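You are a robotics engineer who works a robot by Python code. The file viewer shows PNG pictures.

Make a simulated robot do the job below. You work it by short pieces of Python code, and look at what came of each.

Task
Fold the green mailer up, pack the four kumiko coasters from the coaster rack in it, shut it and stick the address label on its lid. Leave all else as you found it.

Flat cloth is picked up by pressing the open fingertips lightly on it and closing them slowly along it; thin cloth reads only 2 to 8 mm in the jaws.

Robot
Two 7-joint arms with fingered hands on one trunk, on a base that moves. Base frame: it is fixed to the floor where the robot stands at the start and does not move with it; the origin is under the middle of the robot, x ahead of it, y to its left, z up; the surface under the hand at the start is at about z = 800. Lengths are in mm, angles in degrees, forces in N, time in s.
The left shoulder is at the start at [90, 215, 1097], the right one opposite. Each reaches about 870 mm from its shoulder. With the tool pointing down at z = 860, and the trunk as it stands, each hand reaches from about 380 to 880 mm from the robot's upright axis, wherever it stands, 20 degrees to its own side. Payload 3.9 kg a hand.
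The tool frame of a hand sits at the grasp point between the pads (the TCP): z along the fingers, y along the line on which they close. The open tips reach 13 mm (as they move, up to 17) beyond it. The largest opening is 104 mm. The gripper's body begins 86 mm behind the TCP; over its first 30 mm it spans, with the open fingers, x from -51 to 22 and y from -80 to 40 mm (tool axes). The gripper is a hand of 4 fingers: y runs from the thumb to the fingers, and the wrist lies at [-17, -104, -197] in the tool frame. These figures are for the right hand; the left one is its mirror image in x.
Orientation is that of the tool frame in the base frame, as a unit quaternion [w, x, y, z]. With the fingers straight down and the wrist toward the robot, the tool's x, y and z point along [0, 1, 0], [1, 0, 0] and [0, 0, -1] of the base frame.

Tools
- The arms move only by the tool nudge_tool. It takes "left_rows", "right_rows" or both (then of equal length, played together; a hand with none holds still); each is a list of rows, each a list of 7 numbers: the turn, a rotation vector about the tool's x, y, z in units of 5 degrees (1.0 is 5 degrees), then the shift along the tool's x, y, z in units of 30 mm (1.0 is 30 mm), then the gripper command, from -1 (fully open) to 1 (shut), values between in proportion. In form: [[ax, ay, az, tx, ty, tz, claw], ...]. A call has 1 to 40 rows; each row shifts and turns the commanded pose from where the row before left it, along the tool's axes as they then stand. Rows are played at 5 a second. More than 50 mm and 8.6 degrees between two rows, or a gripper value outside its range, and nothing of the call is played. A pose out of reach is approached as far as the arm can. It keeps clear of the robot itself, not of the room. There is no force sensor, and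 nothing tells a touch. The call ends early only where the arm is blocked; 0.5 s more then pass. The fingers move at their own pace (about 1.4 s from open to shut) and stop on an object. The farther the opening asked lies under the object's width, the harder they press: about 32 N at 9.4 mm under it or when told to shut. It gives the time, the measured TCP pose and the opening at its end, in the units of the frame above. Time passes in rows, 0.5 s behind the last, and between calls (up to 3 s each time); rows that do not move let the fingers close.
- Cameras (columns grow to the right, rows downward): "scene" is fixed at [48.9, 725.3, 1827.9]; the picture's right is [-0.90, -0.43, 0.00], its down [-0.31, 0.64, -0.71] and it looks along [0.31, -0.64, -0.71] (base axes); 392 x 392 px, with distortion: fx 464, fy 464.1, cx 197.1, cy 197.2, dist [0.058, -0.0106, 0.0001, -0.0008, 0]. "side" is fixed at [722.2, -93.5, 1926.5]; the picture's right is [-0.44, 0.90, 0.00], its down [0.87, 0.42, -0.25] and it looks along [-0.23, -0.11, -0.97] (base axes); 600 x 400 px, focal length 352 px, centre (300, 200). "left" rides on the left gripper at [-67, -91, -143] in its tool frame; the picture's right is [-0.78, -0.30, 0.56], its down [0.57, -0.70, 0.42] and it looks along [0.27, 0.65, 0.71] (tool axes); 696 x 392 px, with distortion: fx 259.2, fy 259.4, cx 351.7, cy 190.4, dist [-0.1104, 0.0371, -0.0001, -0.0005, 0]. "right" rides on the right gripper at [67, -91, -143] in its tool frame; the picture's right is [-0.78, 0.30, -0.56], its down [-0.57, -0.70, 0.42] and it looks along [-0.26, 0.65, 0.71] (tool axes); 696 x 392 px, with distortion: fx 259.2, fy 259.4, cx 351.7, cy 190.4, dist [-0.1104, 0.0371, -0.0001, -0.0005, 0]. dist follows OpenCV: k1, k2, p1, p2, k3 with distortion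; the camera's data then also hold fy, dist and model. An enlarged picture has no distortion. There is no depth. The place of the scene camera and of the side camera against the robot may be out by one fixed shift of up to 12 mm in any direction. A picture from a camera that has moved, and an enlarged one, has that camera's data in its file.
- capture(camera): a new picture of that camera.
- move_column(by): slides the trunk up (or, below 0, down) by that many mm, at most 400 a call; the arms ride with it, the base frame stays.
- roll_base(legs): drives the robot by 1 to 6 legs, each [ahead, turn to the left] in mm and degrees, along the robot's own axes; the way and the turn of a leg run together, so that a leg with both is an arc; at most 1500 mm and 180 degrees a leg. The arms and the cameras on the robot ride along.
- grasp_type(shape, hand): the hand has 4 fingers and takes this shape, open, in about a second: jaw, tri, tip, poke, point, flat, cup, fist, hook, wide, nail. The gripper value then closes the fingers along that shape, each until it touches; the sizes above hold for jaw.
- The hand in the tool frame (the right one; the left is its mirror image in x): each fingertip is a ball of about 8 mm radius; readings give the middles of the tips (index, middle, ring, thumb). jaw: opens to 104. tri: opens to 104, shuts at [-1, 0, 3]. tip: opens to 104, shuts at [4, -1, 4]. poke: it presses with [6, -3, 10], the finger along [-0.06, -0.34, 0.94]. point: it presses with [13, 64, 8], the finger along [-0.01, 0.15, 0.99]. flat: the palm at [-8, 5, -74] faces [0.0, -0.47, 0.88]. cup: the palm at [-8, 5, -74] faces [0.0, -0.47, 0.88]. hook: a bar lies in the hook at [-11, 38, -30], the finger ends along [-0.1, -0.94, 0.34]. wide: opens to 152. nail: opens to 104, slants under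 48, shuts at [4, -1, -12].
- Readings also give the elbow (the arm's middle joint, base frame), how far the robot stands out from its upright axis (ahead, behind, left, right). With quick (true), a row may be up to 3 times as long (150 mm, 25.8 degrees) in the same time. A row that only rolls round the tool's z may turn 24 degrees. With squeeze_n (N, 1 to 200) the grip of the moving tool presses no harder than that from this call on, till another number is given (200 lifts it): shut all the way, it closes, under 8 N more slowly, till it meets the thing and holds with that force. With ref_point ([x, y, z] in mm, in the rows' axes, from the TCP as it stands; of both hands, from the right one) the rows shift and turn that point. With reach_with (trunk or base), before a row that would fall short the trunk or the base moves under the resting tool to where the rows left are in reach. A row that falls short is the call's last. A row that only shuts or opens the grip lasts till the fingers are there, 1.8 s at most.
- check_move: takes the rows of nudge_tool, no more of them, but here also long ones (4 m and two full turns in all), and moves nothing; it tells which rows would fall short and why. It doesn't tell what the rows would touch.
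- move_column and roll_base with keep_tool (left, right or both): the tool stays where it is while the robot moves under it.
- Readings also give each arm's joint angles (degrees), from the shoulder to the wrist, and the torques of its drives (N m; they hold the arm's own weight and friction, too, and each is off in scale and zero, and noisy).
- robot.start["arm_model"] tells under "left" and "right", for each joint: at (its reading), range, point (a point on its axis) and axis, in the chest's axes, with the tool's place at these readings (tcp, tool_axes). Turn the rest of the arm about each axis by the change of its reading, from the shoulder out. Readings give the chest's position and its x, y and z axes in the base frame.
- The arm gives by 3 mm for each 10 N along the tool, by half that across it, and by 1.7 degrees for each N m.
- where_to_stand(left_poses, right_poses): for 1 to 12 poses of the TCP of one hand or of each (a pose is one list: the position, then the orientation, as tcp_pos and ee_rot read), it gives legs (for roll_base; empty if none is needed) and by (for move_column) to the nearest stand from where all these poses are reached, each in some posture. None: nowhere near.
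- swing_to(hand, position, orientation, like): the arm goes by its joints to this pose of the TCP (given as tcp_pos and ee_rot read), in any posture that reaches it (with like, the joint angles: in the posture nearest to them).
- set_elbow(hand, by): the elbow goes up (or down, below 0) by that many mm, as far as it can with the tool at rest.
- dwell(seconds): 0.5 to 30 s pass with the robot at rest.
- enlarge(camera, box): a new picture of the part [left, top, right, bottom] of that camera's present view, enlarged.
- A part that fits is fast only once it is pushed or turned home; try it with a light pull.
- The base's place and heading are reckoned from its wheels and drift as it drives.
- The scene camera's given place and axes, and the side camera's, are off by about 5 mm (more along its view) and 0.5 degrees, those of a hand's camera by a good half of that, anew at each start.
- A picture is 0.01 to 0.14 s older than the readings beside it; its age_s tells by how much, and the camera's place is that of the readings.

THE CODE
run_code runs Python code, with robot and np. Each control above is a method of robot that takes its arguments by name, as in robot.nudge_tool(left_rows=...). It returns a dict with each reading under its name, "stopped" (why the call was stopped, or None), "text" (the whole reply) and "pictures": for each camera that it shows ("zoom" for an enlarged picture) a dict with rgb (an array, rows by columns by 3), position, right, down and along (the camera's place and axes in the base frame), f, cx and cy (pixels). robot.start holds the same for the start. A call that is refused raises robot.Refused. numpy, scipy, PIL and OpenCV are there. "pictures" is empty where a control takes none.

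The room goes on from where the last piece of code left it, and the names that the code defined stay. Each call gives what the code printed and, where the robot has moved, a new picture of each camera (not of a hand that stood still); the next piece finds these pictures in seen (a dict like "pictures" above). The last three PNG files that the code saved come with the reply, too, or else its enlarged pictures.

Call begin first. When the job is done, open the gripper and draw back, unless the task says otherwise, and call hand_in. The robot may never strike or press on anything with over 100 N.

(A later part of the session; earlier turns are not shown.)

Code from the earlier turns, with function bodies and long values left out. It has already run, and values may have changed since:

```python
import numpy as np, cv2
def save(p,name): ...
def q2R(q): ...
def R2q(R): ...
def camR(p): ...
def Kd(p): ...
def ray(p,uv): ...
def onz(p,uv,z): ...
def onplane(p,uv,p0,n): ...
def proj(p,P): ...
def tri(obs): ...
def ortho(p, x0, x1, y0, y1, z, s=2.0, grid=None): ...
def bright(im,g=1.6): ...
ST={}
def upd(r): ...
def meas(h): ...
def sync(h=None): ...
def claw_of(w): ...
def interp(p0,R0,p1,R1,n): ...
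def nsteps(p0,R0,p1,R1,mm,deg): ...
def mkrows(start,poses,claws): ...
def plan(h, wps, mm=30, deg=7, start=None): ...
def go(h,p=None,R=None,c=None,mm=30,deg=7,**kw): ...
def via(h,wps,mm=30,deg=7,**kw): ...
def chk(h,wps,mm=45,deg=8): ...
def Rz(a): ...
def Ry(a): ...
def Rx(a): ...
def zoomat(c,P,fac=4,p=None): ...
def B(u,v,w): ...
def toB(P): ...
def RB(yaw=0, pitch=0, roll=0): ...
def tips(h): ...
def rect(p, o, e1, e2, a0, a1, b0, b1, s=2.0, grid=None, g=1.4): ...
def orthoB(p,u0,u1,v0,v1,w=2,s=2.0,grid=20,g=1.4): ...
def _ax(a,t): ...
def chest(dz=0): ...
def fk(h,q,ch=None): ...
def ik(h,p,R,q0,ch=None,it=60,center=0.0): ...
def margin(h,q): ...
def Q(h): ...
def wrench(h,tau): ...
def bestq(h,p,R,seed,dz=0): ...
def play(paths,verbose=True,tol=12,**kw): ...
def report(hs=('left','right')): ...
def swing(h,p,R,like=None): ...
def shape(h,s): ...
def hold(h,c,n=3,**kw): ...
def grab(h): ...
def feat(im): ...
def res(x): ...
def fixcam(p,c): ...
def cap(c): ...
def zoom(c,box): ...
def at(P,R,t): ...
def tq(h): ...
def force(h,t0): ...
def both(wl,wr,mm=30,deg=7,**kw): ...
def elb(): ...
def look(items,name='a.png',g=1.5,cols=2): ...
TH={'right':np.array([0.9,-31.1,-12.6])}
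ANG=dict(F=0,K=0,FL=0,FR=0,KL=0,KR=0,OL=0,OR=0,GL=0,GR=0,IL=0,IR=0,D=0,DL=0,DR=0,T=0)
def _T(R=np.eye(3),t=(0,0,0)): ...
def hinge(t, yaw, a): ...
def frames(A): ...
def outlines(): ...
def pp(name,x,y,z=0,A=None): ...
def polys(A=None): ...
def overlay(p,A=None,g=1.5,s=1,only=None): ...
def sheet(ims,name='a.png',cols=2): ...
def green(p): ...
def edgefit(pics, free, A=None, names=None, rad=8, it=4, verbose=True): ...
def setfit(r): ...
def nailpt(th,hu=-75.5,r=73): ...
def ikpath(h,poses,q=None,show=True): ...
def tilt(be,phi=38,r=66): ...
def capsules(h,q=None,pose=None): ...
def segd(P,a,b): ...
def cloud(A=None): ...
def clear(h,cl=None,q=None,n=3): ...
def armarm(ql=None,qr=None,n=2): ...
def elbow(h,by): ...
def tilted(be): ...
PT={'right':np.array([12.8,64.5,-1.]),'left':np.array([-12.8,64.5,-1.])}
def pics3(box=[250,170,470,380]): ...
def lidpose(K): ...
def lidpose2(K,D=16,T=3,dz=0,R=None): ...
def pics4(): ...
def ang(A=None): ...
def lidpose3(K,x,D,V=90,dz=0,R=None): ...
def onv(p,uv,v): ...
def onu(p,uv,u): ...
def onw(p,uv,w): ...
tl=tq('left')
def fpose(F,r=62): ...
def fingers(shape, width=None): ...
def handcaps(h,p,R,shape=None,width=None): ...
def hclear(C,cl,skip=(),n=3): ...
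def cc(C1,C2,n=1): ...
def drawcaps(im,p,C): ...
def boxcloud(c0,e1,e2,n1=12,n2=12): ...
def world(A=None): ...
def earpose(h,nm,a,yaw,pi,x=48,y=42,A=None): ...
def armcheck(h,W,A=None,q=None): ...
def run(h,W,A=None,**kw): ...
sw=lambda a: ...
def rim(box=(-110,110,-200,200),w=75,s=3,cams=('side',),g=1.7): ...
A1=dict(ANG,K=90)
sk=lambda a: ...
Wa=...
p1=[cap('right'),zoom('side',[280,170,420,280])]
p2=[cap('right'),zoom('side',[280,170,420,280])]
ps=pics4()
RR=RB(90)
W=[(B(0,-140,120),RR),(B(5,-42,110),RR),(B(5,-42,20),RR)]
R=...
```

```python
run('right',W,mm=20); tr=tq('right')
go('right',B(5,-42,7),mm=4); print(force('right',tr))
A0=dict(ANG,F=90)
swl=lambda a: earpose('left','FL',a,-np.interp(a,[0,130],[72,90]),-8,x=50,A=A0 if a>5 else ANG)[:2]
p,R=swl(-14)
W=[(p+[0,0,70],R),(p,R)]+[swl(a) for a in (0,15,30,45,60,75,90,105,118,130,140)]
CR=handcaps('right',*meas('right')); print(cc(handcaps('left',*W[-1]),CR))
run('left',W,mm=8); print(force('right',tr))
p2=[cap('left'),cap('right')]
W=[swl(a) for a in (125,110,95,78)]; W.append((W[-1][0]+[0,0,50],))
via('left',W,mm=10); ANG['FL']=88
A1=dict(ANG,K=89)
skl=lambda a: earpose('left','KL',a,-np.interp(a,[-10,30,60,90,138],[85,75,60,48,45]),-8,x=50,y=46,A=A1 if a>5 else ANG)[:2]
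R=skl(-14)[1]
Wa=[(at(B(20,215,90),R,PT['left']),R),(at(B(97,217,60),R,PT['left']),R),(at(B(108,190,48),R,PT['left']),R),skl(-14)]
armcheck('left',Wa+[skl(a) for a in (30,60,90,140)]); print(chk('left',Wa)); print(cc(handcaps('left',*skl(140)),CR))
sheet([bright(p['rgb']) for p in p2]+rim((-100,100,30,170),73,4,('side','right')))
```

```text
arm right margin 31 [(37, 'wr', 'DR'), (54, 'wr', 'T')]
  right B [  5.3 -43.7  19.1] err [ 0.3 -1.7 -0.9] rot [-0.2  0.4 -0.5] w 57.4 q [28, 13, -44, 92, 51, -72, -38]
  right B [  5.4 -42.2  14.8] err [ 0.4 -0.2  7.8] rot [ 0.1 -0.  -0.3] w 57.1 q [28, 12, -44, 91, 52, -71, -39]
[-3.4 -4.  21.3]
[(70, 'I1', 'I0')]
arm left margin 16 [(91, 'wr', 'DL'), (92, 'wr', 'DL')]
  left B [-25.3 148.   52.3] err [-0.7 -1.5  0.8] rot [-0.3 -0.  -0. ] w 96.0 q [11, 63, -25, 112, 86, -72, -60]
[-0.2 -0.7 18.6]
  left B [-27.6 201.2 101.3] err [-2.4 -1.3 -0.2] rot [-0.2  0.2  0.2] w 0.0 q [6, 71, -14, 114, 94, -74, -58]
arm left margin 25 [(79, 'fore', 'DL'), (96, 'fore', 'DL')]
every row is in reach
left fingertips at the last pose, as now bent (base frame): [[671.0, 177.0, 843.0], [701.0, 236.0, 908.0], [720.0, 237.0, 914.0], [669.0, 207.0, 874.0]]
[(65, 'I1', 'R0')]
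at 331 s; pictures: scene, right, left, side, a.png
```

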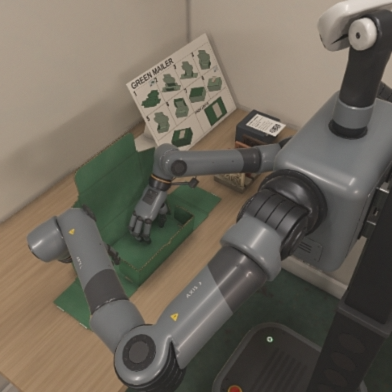

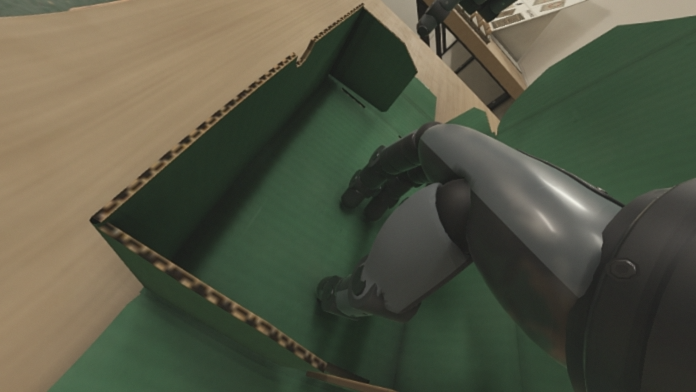

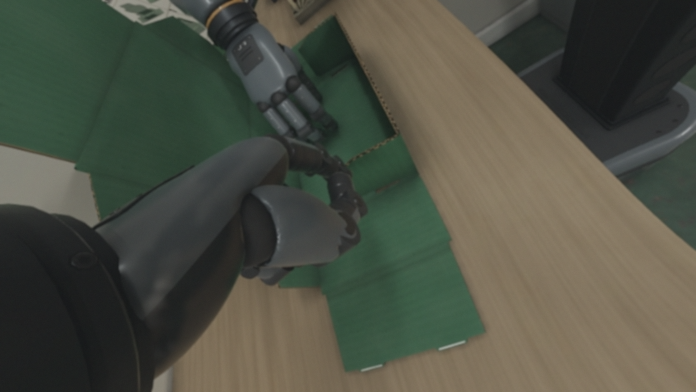

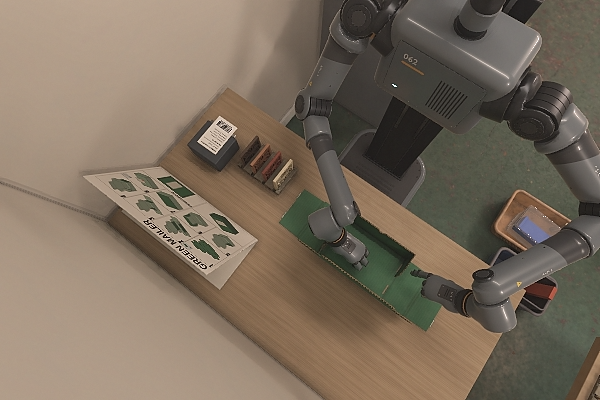

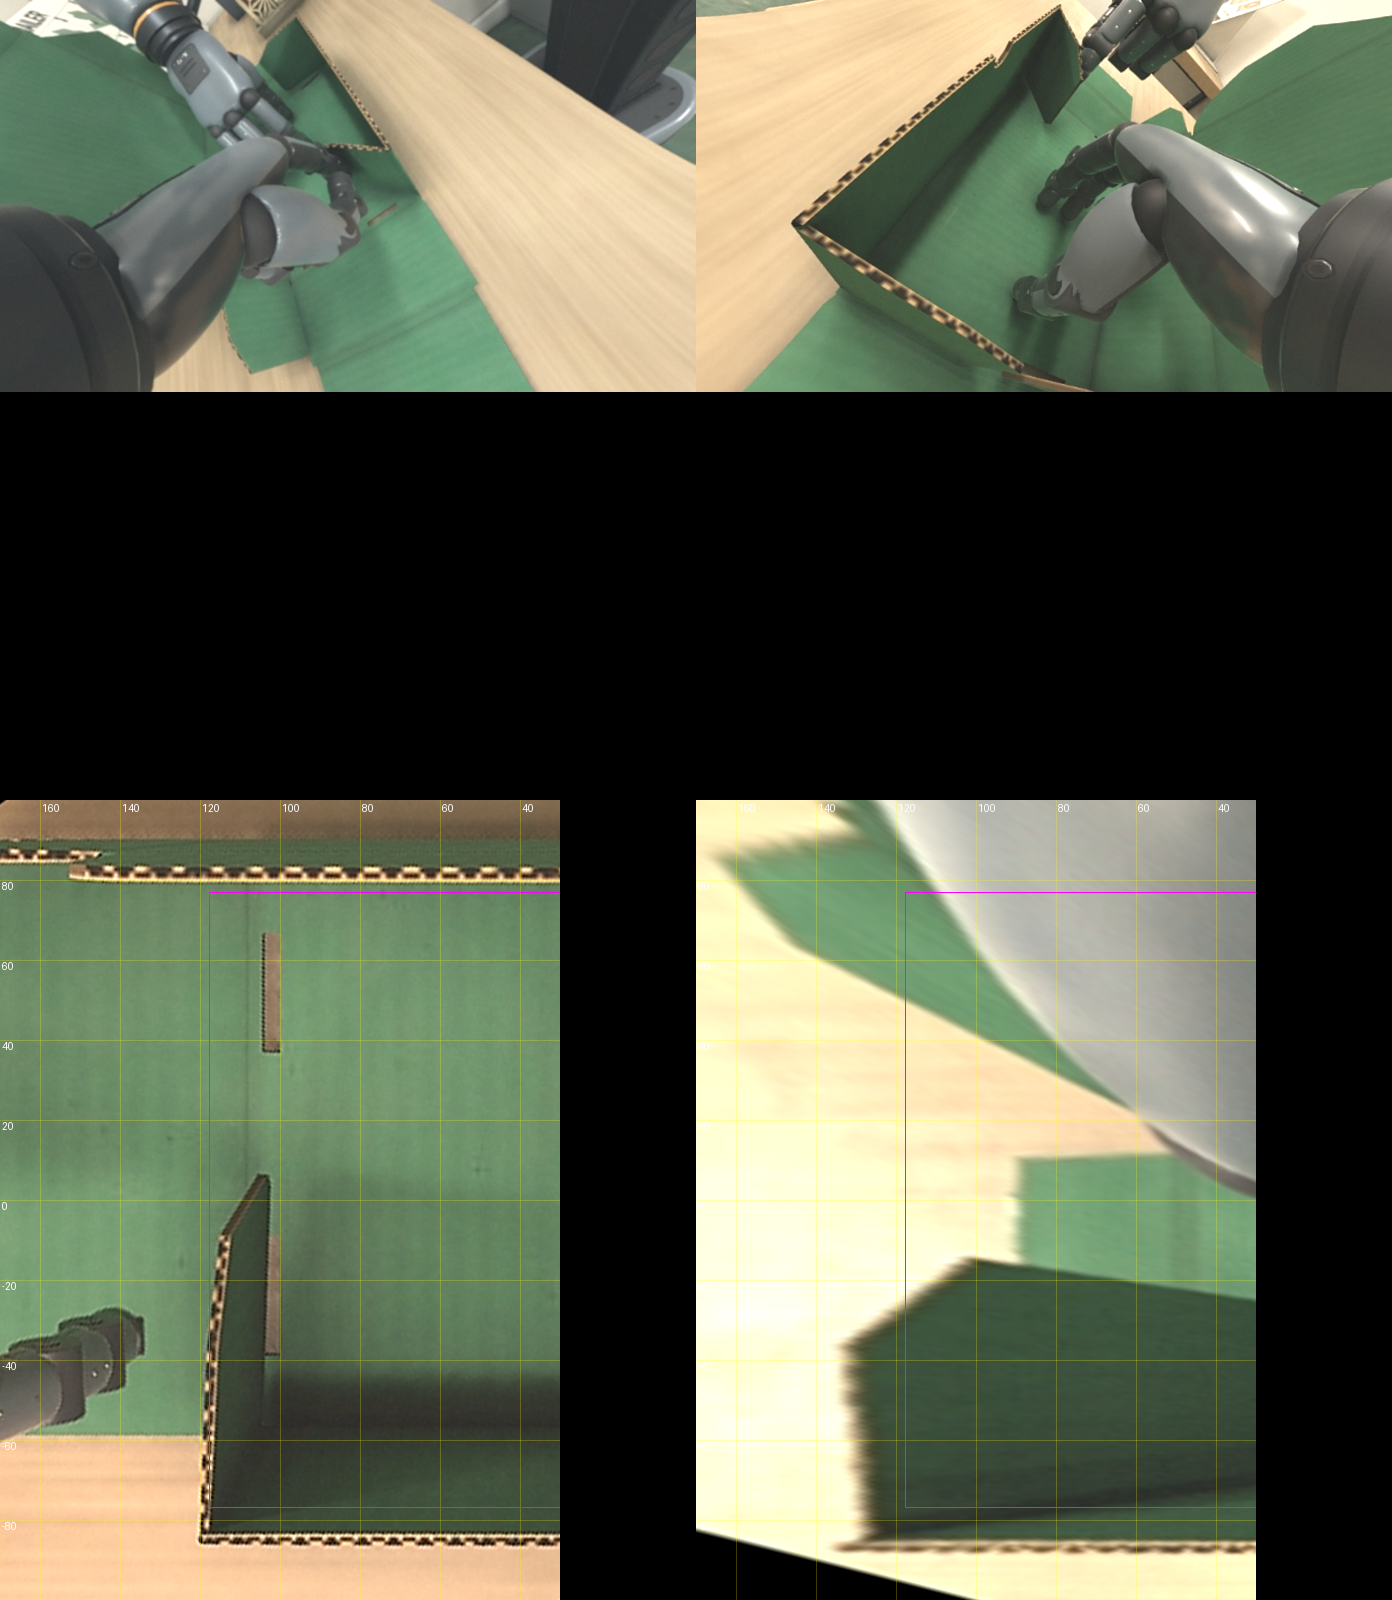

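```python
ANG['FL']=92
go('right',B(5,-42,8.5),verbose=False)
run('left',Wa,mm=15)
via('left',[skl(a) for a in (0,15,30,45,60,75,90,105,118,128,138)],mm=8); print(force('right',tr))
p2=[cap('left'),cap('right')]
W=[skl(a) for a in (125,110,95,78)]; W.append((W[-1][0]+B(-10,25,45)-B(0,0,0),)); W.append((B(-10,270,130),RB(-75,0)))
via('left',W,mm=10); ANG['KL']=89
sheet([bright(p['rgb']) for p in p2],'b.png'); sheet(rim((-100,100,-170,170),73,3.5,('side',)),cols=1)
```

```text
arm left margin 34 [(79, 'fore', 'DL'), (100, 'fore', 'DL')]
  left B [109.9 226.5  51.6] err [-1.6 -2.3 -0.5] rot [0.1 0.4 0.3] w 0.0 q [36, 51, -30, 70, 88, -81, -76]
  left B [ -1.4 140.5  56. ] err [-2.3 -0.8 -0.2] rot [ 0.   0.1 -0.1] w 96.1 q [4, 62, -24, 119, 60, -60, -8]
[-0.5 -0.6 15.5]
  left B [-11.2 269.6 129. ] err [-1.2 -0.4 -1. ] rot [-0.1 -0.  -0.2] w 0.0 q [1, 72, -2, 102, 106, -76, -66]
at 346 s; pictures: scene, left, side, b.png, a.png
```

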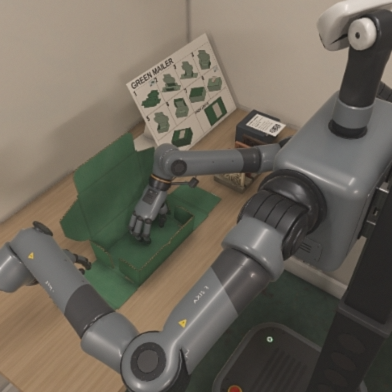

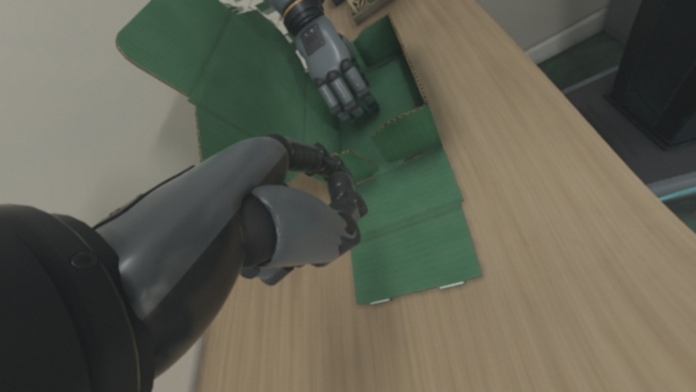

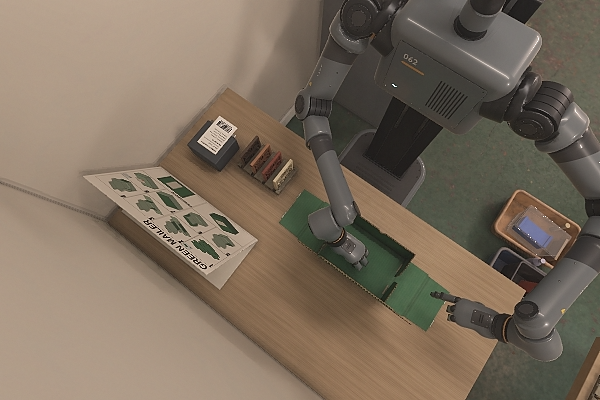

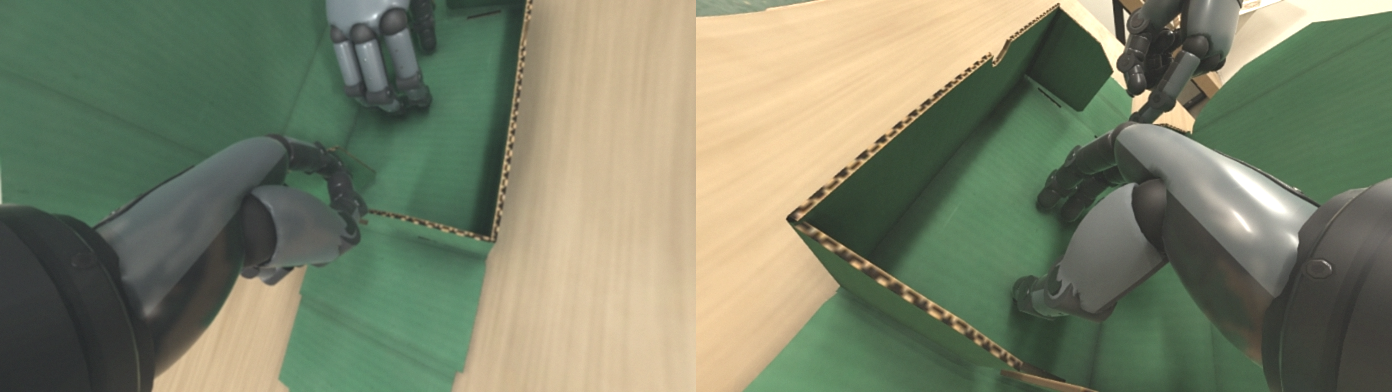

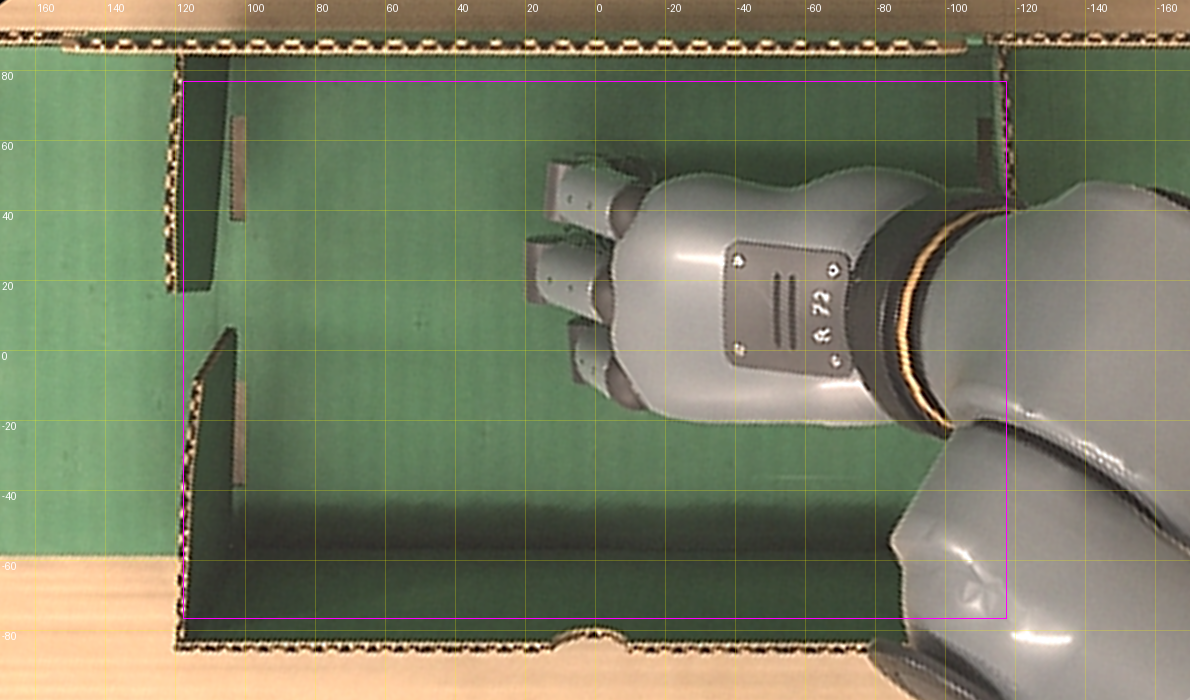

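```python
ANG.update(KL=88,F=85.5,K=83,D=0,T=3)
shape('left','nail'); hold('left',0.12,4,verbose=False)
ps=pics4(); setfit(edgefit(ps,['u','v','a'],names=['OL','OR','IL','IR','GL','GR','B'],rad=6)); ang()
TH['left']=np.array([-0.7,-31.8,-13.0]); print(ST['left_fingertips'])
RN=RB(-90,5)
tp=lambda h,u,v,w,R: (at(B(u,v,w),R,TH[h]),R)
run('left',[tp('left',0,298,80,RN),tp('left',0,298,18,RN)],mm=20); elb()
go('left',tp('left',0,298,14,RN)[0],verbose=False); t0=tq('left')
for w in [11,9,7.5,6]:
    go('left',tp('left',0,298,w,RN)[0],verbose=False); p,R=meas('left'); F=force('left',t0)
    print(w,toB(p+R@TH['left']),F)
    if F[2]>1.8: break
ims=[]
for v in [290,286.5,284]:
    go('left',tp('left',0,v,w,RN)[0],verbose=False,mm=4); p,R=meas('left'); F=force('left',t0)
    print(v,toB(p+R@TH['left']),F,force('right',tr))
    ims.append(bright(zoomat('left',B(-10,280,3),4)['rgb'],1.7))
    if F[1]>8: break
ims.append(bright(zoomat('scene',B(0,280,3),6)['rgb'],1.7)); sheet(ims)
```

```text
fit {'u': 0.5, 'v': 0.6, 'a': -0.0} n [71, 13, 119, 101] med 0.36
{'F': 85.5, 'K': 83.0, 'FL': 92.0, 'FR': 87.0, 'KL': 88.0, 'KR': 87.0, 'OL': 0.0, 'OR': 0.0, 'GL': 0.0, 'GR': 0.0, 'IL': 0.0, 'IR': 0.0, 'D': 0.0, 'DL': 0.0, 'DR': 0.0, 'T': 3.0} [540.7  34.8 800. ] -10.73
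[[-10.1, 29.7, -11.2], [9.9, -2.8, -46.4], [29.8, -6.8, -54.0], [-0.9, -31.2, -13.2]]
arm left margin 31 [(143, 'fore', 'DL'), (168, 'fore', 'DL')]
  left B [  0.1 263.6   7.7] err [-0.6 -1.6 -0.1] rot [-0.2  0.1 -0.1] w 45.3 q [14, 56, -16, 78, 101, -84, -92]
  elbows [-316.  331.  291.] [-245. -378.  202.]
11 [ -1.2 297.4  11.7] [-0.3  0.4  0.2]
9 [ -1.6 297.    8.4] [ 0.2  0.2 -0.1]
7.5 [ -1.2 296.7   8.1] [-0.8  0.9  2.8]
290 [ -2.2 288.6   8.9] [-1.   1.6  4.6] [ 0.9 -0.2 15.4]
286.5 [ -1.5 285.9   8.5] [0.2 3.3 4. ] [ 0.7 -0.7 14.9]
284 [ -1.5 285.4   9.1] [1.5 7.6 4.3] [ 0.5 -0.6 14.8]
at 355 s; pictures: scene, left, side, a.png
```

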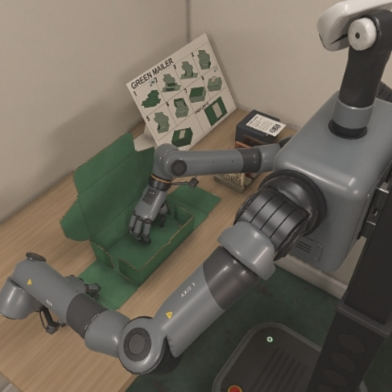

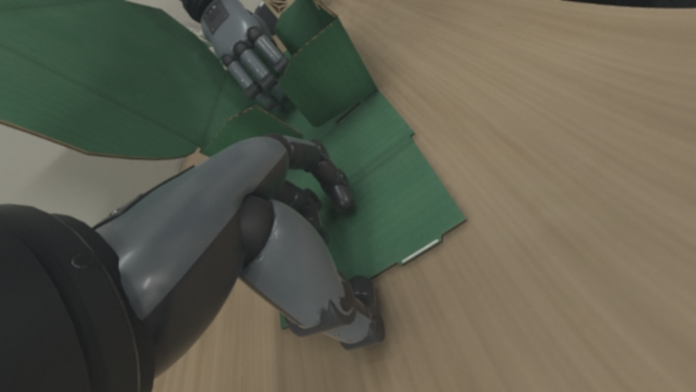

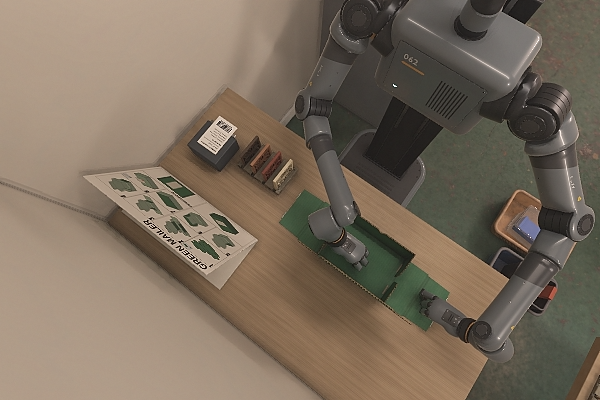

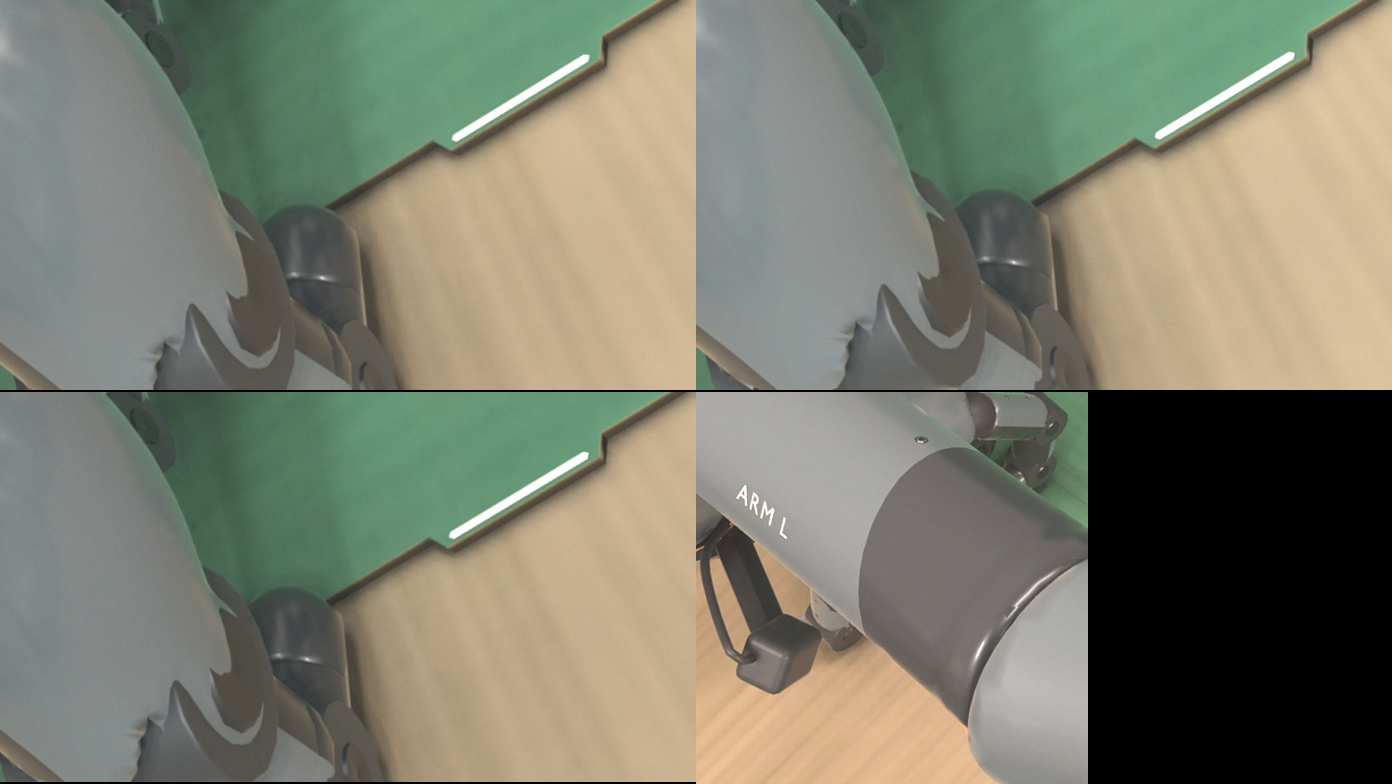

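```python
def sideA(s,th,b=None):
    b=min(1.2*th,26+0.2*th) if b is None else b
    return dict(ANG,**{'O'+s:th,'G'+s:b*0.52,'I'+s:b*0.48})
def nook(h,th,R):
    s='L' if h=='left' else 'R';g=1 if s=='L' else -1
    P=pp('I'+s,74,0,0,sideA(s,th))+np.array([0,g*(4.5+min(th,10)*0.1),6.3])
    return at(B(*P),R,TH[h]),R
ims=[]
for ths in ([0.7,1.5,2.5],[4,6,8],[11,14,18]):
    via('left',[nook('left',t,RN) for t in ths],mm=4,verbose=False); p,R=meas('left'); print(ths[-1],toB(p+R@TH['left']),force('left',t0))
    ims.append(overlay(cap('left'),sideA('L',ths[-1]),only=['OL','GL','IL']))
sheet(ims)
```

```text
2.5 [ -1.6 286.1  18.6] [1.6 7.2 0.2]
8 [ -2.7 279.2  42.1] [-1.1  3.9  0.3]
18 [ -1.2 262.1  81.3] [-0.3 -0.2 -0.3]
at 361 s; pictures: scene, left, side, a.png
```

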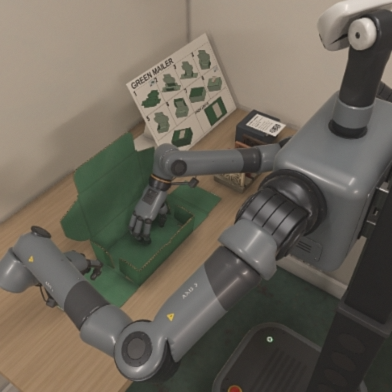

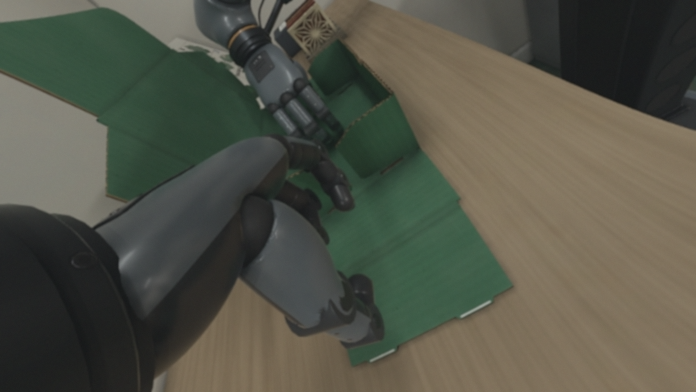

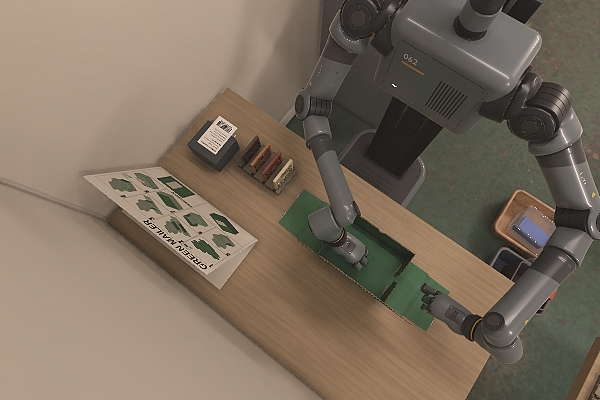

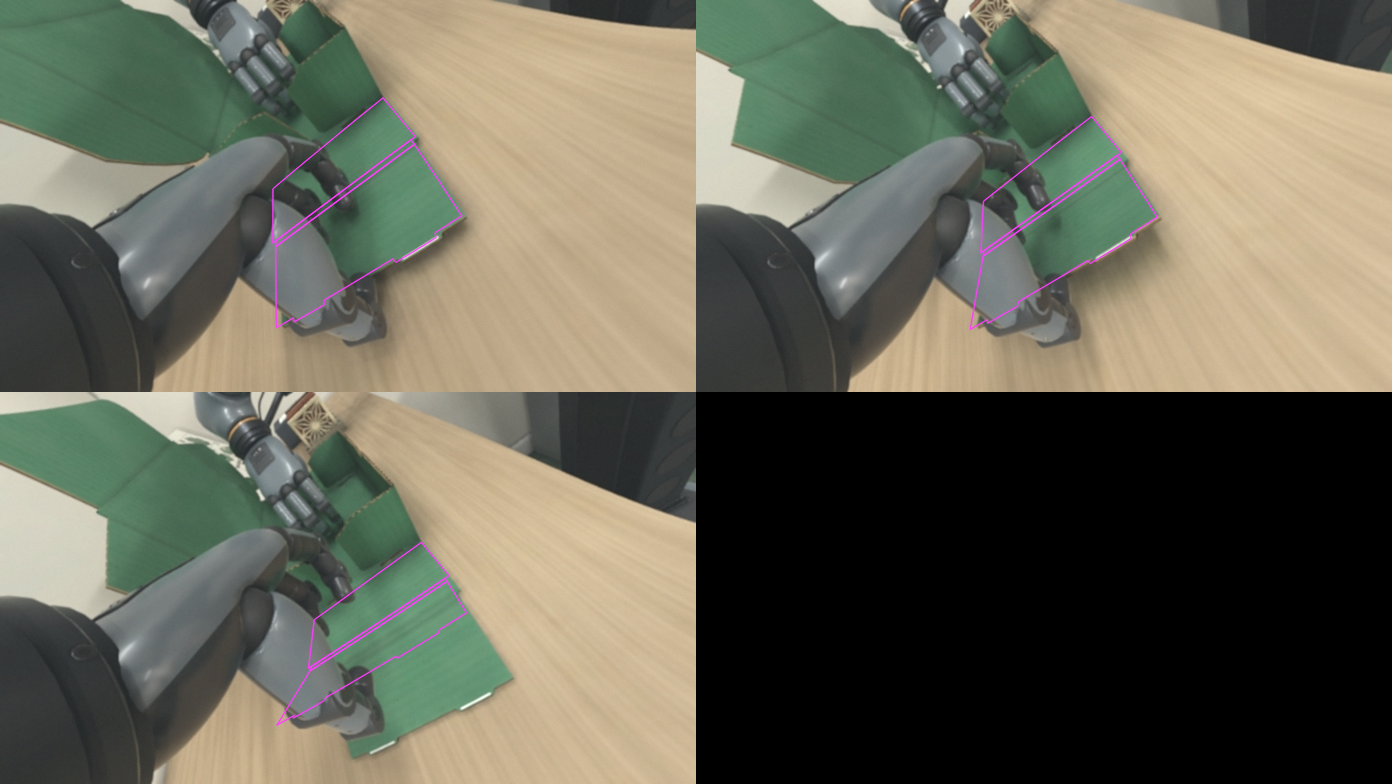

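```python
def nook(h,th,b,R,pre=5.0):
    s='L' if h=='left' else 'R';g=1 if s=='L' else -1
    P=pp('I'+s,74,0,0,sideA(s,th,b))+np.array([0,g*pre,6.3])
    return at(B(*P),R,TH[h]),R
via('left',[tp('left',0,298,70,RN),tp('left',0,298,14,RN)],mm=15)
ps=pics4(); setfit(edgefit(ps,['u','v','a','OL','IL'],names=['OL','OR','IL','IR','GL','GR','B'],rad=6)); ang()
t0=tq('left')
via('left',[tp('left',0,297,7.3,RN),tp('left',0,284,7.3,RN)],mm=3,verbose=False); print(force('left',t0))
ims=[]
for seq in ([(0.5,1),(1,3),(2,7)],[(3,14),(5,22)],[(8,32),(14,42)],[(22,50),(32,55)]):
    via('left',[nook('left',t,b,RN) for t,b in seq],mm=4,verbose=False); p,R=meas('left'); print(seq[-1],toB(p+R@TH['left']),force('left',t0))
    ims.append(overlay(cap('left'),sideA('L',*seq[-1]),only=['OL','GL','IL']))
sheet(ims)
```

```text
left B [ -1.  264.    5.1] err [-1.7 -1.2  1.3] rot [-0.2  0.1  0. ] w 46.0 q [14, 56, -16, 77, 100, -84, -93]
fit {'u': -0.2, 'v': -0.7, 'a': 0.1, 'OL': -1.0, 'IL': 0.9} n [7, 9, 114, 108] med 0.19
{'F': 85.5, 'K': 83.0, 'FL': 92.0, 'FR': 87.0, 'KL': 88.0, 'KR': 87.0, 'OL': -1.0, 'OR': 0.0, 'GL': 0.0, 'GR': 0.0, 'IL': 0.9, 'IR': 0.0, 'D': 0.0, 'DL': 0.0, 'DR': 0.0, 'T': 3.0} [540.4  34.2 800. ] -10.59
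[0.4 7.2 4.4]
(2, 7) [ -0.8 286.   22. ] [0.6 6.4 0.3]
(5, 22) [ -1.  275.3  50.5] [-0.2  4.7  1. ]
(14, 42) [ -1.7 246.2  92.2] [-0.4 -0.3  0.1]
(32, 55) [ -0.5 197.4 130.5] [-1.  -0.   0.2]
at 375 s; pictures: scene, left, side, a.png
```

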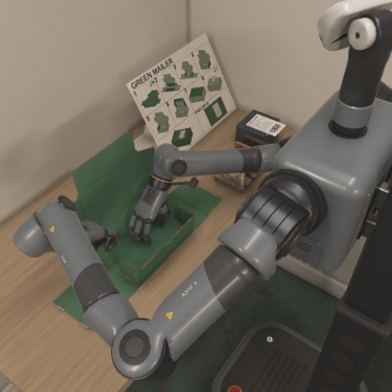

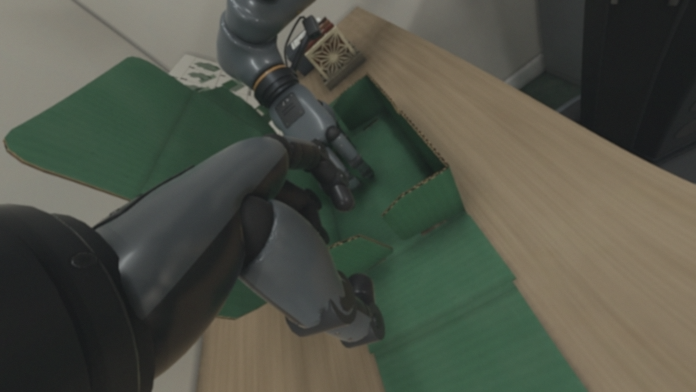

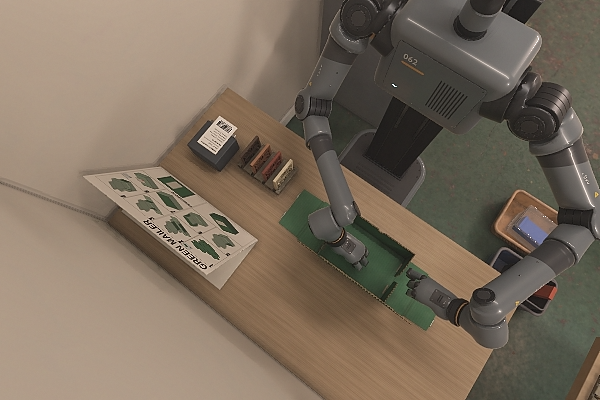

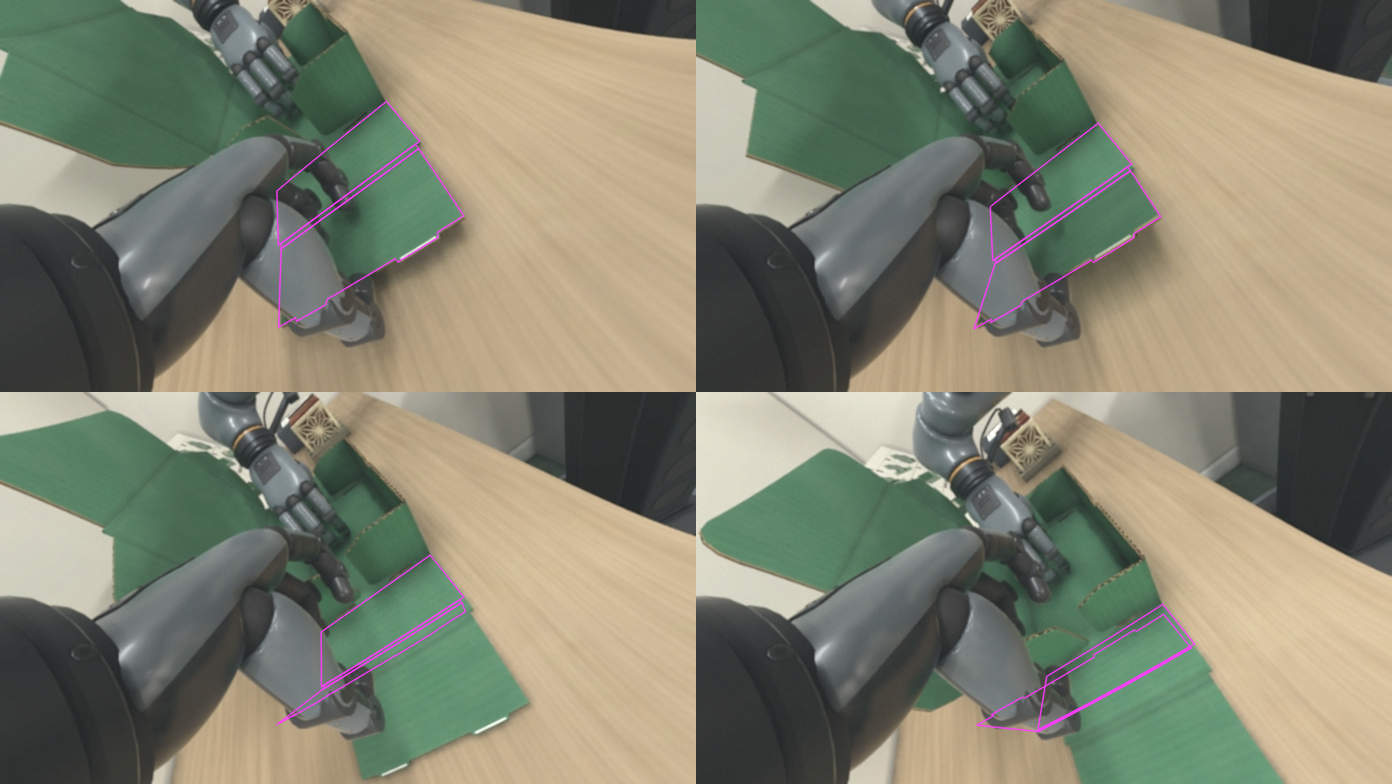

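```python
ANG.update(OL=0,IL=0)
def arc0(h,b,pre,R):
    s='L' if h=='left' else 'R';g=1 if s=='L' else -1;c,sn=np.cos(np.radians(b)),np.sin(np.radians(b))
    P=pp('I'+s,74,0,0,sideA(s,0,b))+np.array([0,g*(7.5-pre*c),6.6-pre*sn])
    return at(B(*P),R,TH[h]),R
via('left',[tp('left',0,298,110,RN),tp('left',0,298,14,RN)],mm=20)
ps=pics4(); setfit(edgefit(ps,['u','v','a'],names=['OL','OR','IL','IR','GL','GR','B'],rad=6))
t0=tq('left')
via('left',[tp('left',0,297,7.5,RN),tp('left',0,283.5,7.5,RN)],mm=3,verbose=False); print(force('left',t0))
ims=[];pre=3.0
for b in (5,12,20,28,36,44,52,60,68,76):
    go('left',*arc0('left',b,pre,RN),mm=4,verbose=False); F=force('left',t0); N=F[1]*np.cos(np.radians(b))+F[2]*np.sin(np.radians(b))
    print(b,round(pre,1),F,round(N,1))
    if N<1.0: ims.append(overlay(cap('left'),sideA('L',0,b),only=['OL','GL','IL'])); break
    pre=float(np.clip(pre+0.3*(6.5-N),2,6))
    if b in(20,36,52,76): ims.append(overlay(cap('left'),sideA('L',0,b),only=['OL','GL','IL']))
sheet(ims)
```

```text
left B [ -0.6 263.9   4. ] err [-1.2 -1.3  0.2] rot [-0.   0.2  0. ] w 45.7 q [14, 56, -17, 77, 101, -83, -93]
fit {'u': 0.1, 'v': -0.2, 'a': -0.1} n [27, 9, 115, 107] med 0.3
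[1.7 6.2 2.9]
5 3.0 [1.7 6.2 0.8] 6.3
12 3.1 [0.8 9.2 2.2] 9.5
20 2.2 [0.9 7.9 3.2] 8.5
28 2.0 [0.5 6.8 1.9] 6.9
36 2.0 [-0.5  6.8  3.3] 7.4
44 2.0 [-1.5  6.8  4.9] 8.3
52 2.0 [-1.8  6.4  5.1] 8.0
60 2.0 [-2.3  6.3  7.1] 9.3
68 2.0 [-3.1  6.   8.2] 9.9
76 2.0 [-1.   3.6  5.1] 5.8
at 389 s; pictures: scene, left, side, a.png
```

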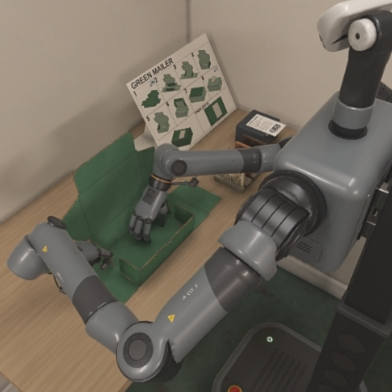

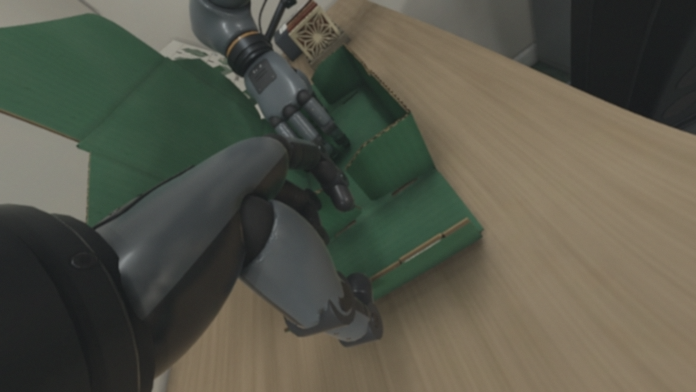

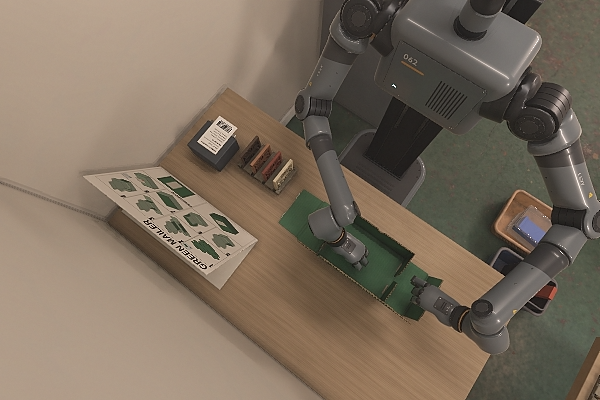

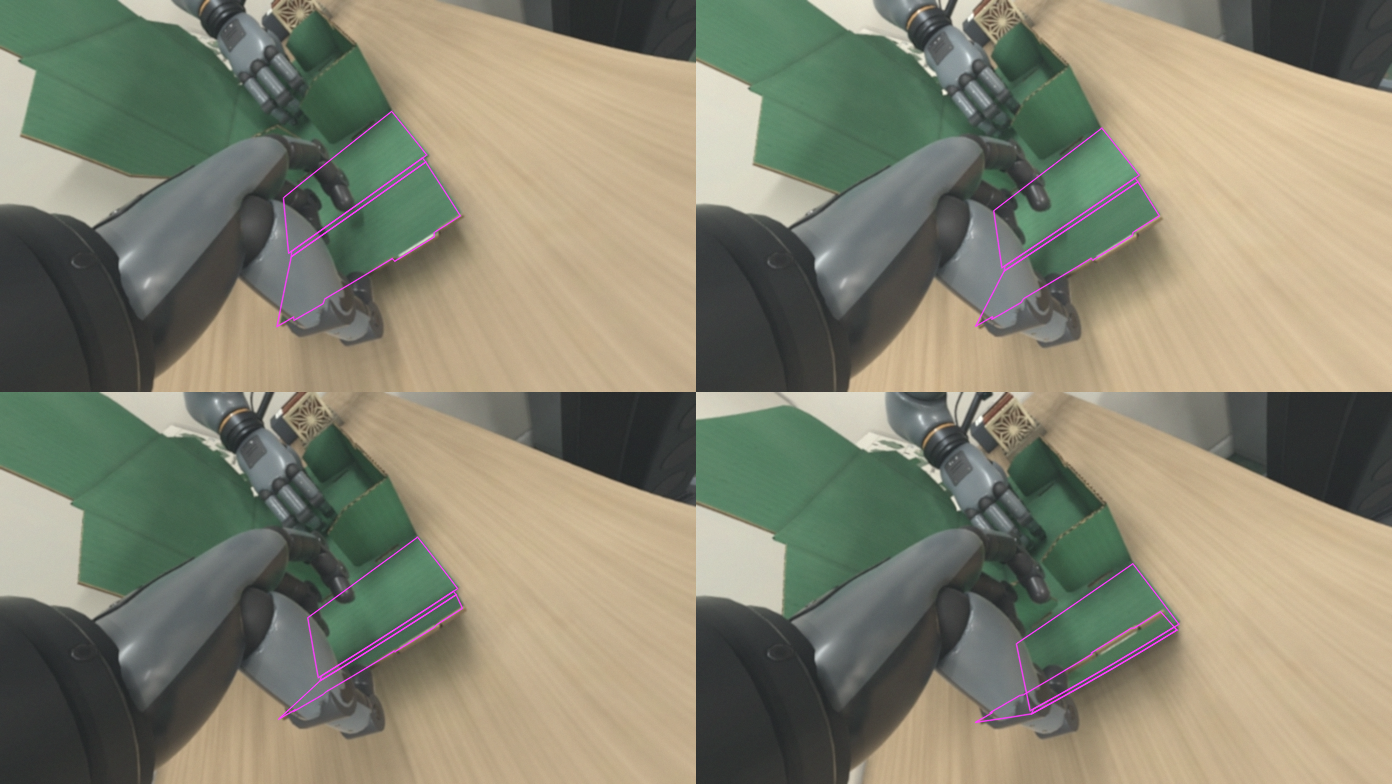

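```python
via('left',[arc0('left',b,2,RN) for b in (83,90)],mm=4,verbose=False); print(force('left',t0))
im1=zoomat('left',B(-60,200,30),3)
via('left',[arc0('left',b,1.5,RN) for b in (80,70,60,50)]+[arc0('left',42,-4,RN),arc0('left',35,-15,RN)],mm=5,verbose=False); print(force('left',t0))
go('left',B(-10,300,110),RB(-80,5),mm=20)
ps=pics4()
r=edgefit(ps,['u','v','a','IL'],dict(ANG,GL=18,IL=18),names=['OL','OR','IL','IR','GL','GR','B'],rad=12,it=5); setfit(r); ang()
sheet([overlay(p) for p in ps[:3]]+[bright(im1['rgb'])])
```

```text
[-1.3  1.3  1.8]
[0.2 0.2 0.8]
  left B [-13.3 301.1 109.5] err [-3.3  1.1 -0.5] rot [-0.2 -0.2  0.4] w 45.5 q [4, 68, -2, 91, 109, -83, -79]
fit {'u': -0.1, 'v': -1.2, 'a': 0.1, 'IL': -1.3} n [53, 17, 128, 114] med 0.42
{'F': 85.5, 'K': 83.0, 'FL': 92.0, 'FR': 87.0, 'KL': 88.0, 'KR': 87.0, 'OL': 0.0, 'OR': 0.0, 'GL': 18.0, 'GR': 0.0, 'IL': 16.7, 'IR': 0.0, 'D': 0.0, 'DL': 0.0, 'DR': 0.0, 'T': 3.0} [540.2  32.8 800. ] -10.53
at 396 s; pictures: scene, left, side, a.png
```

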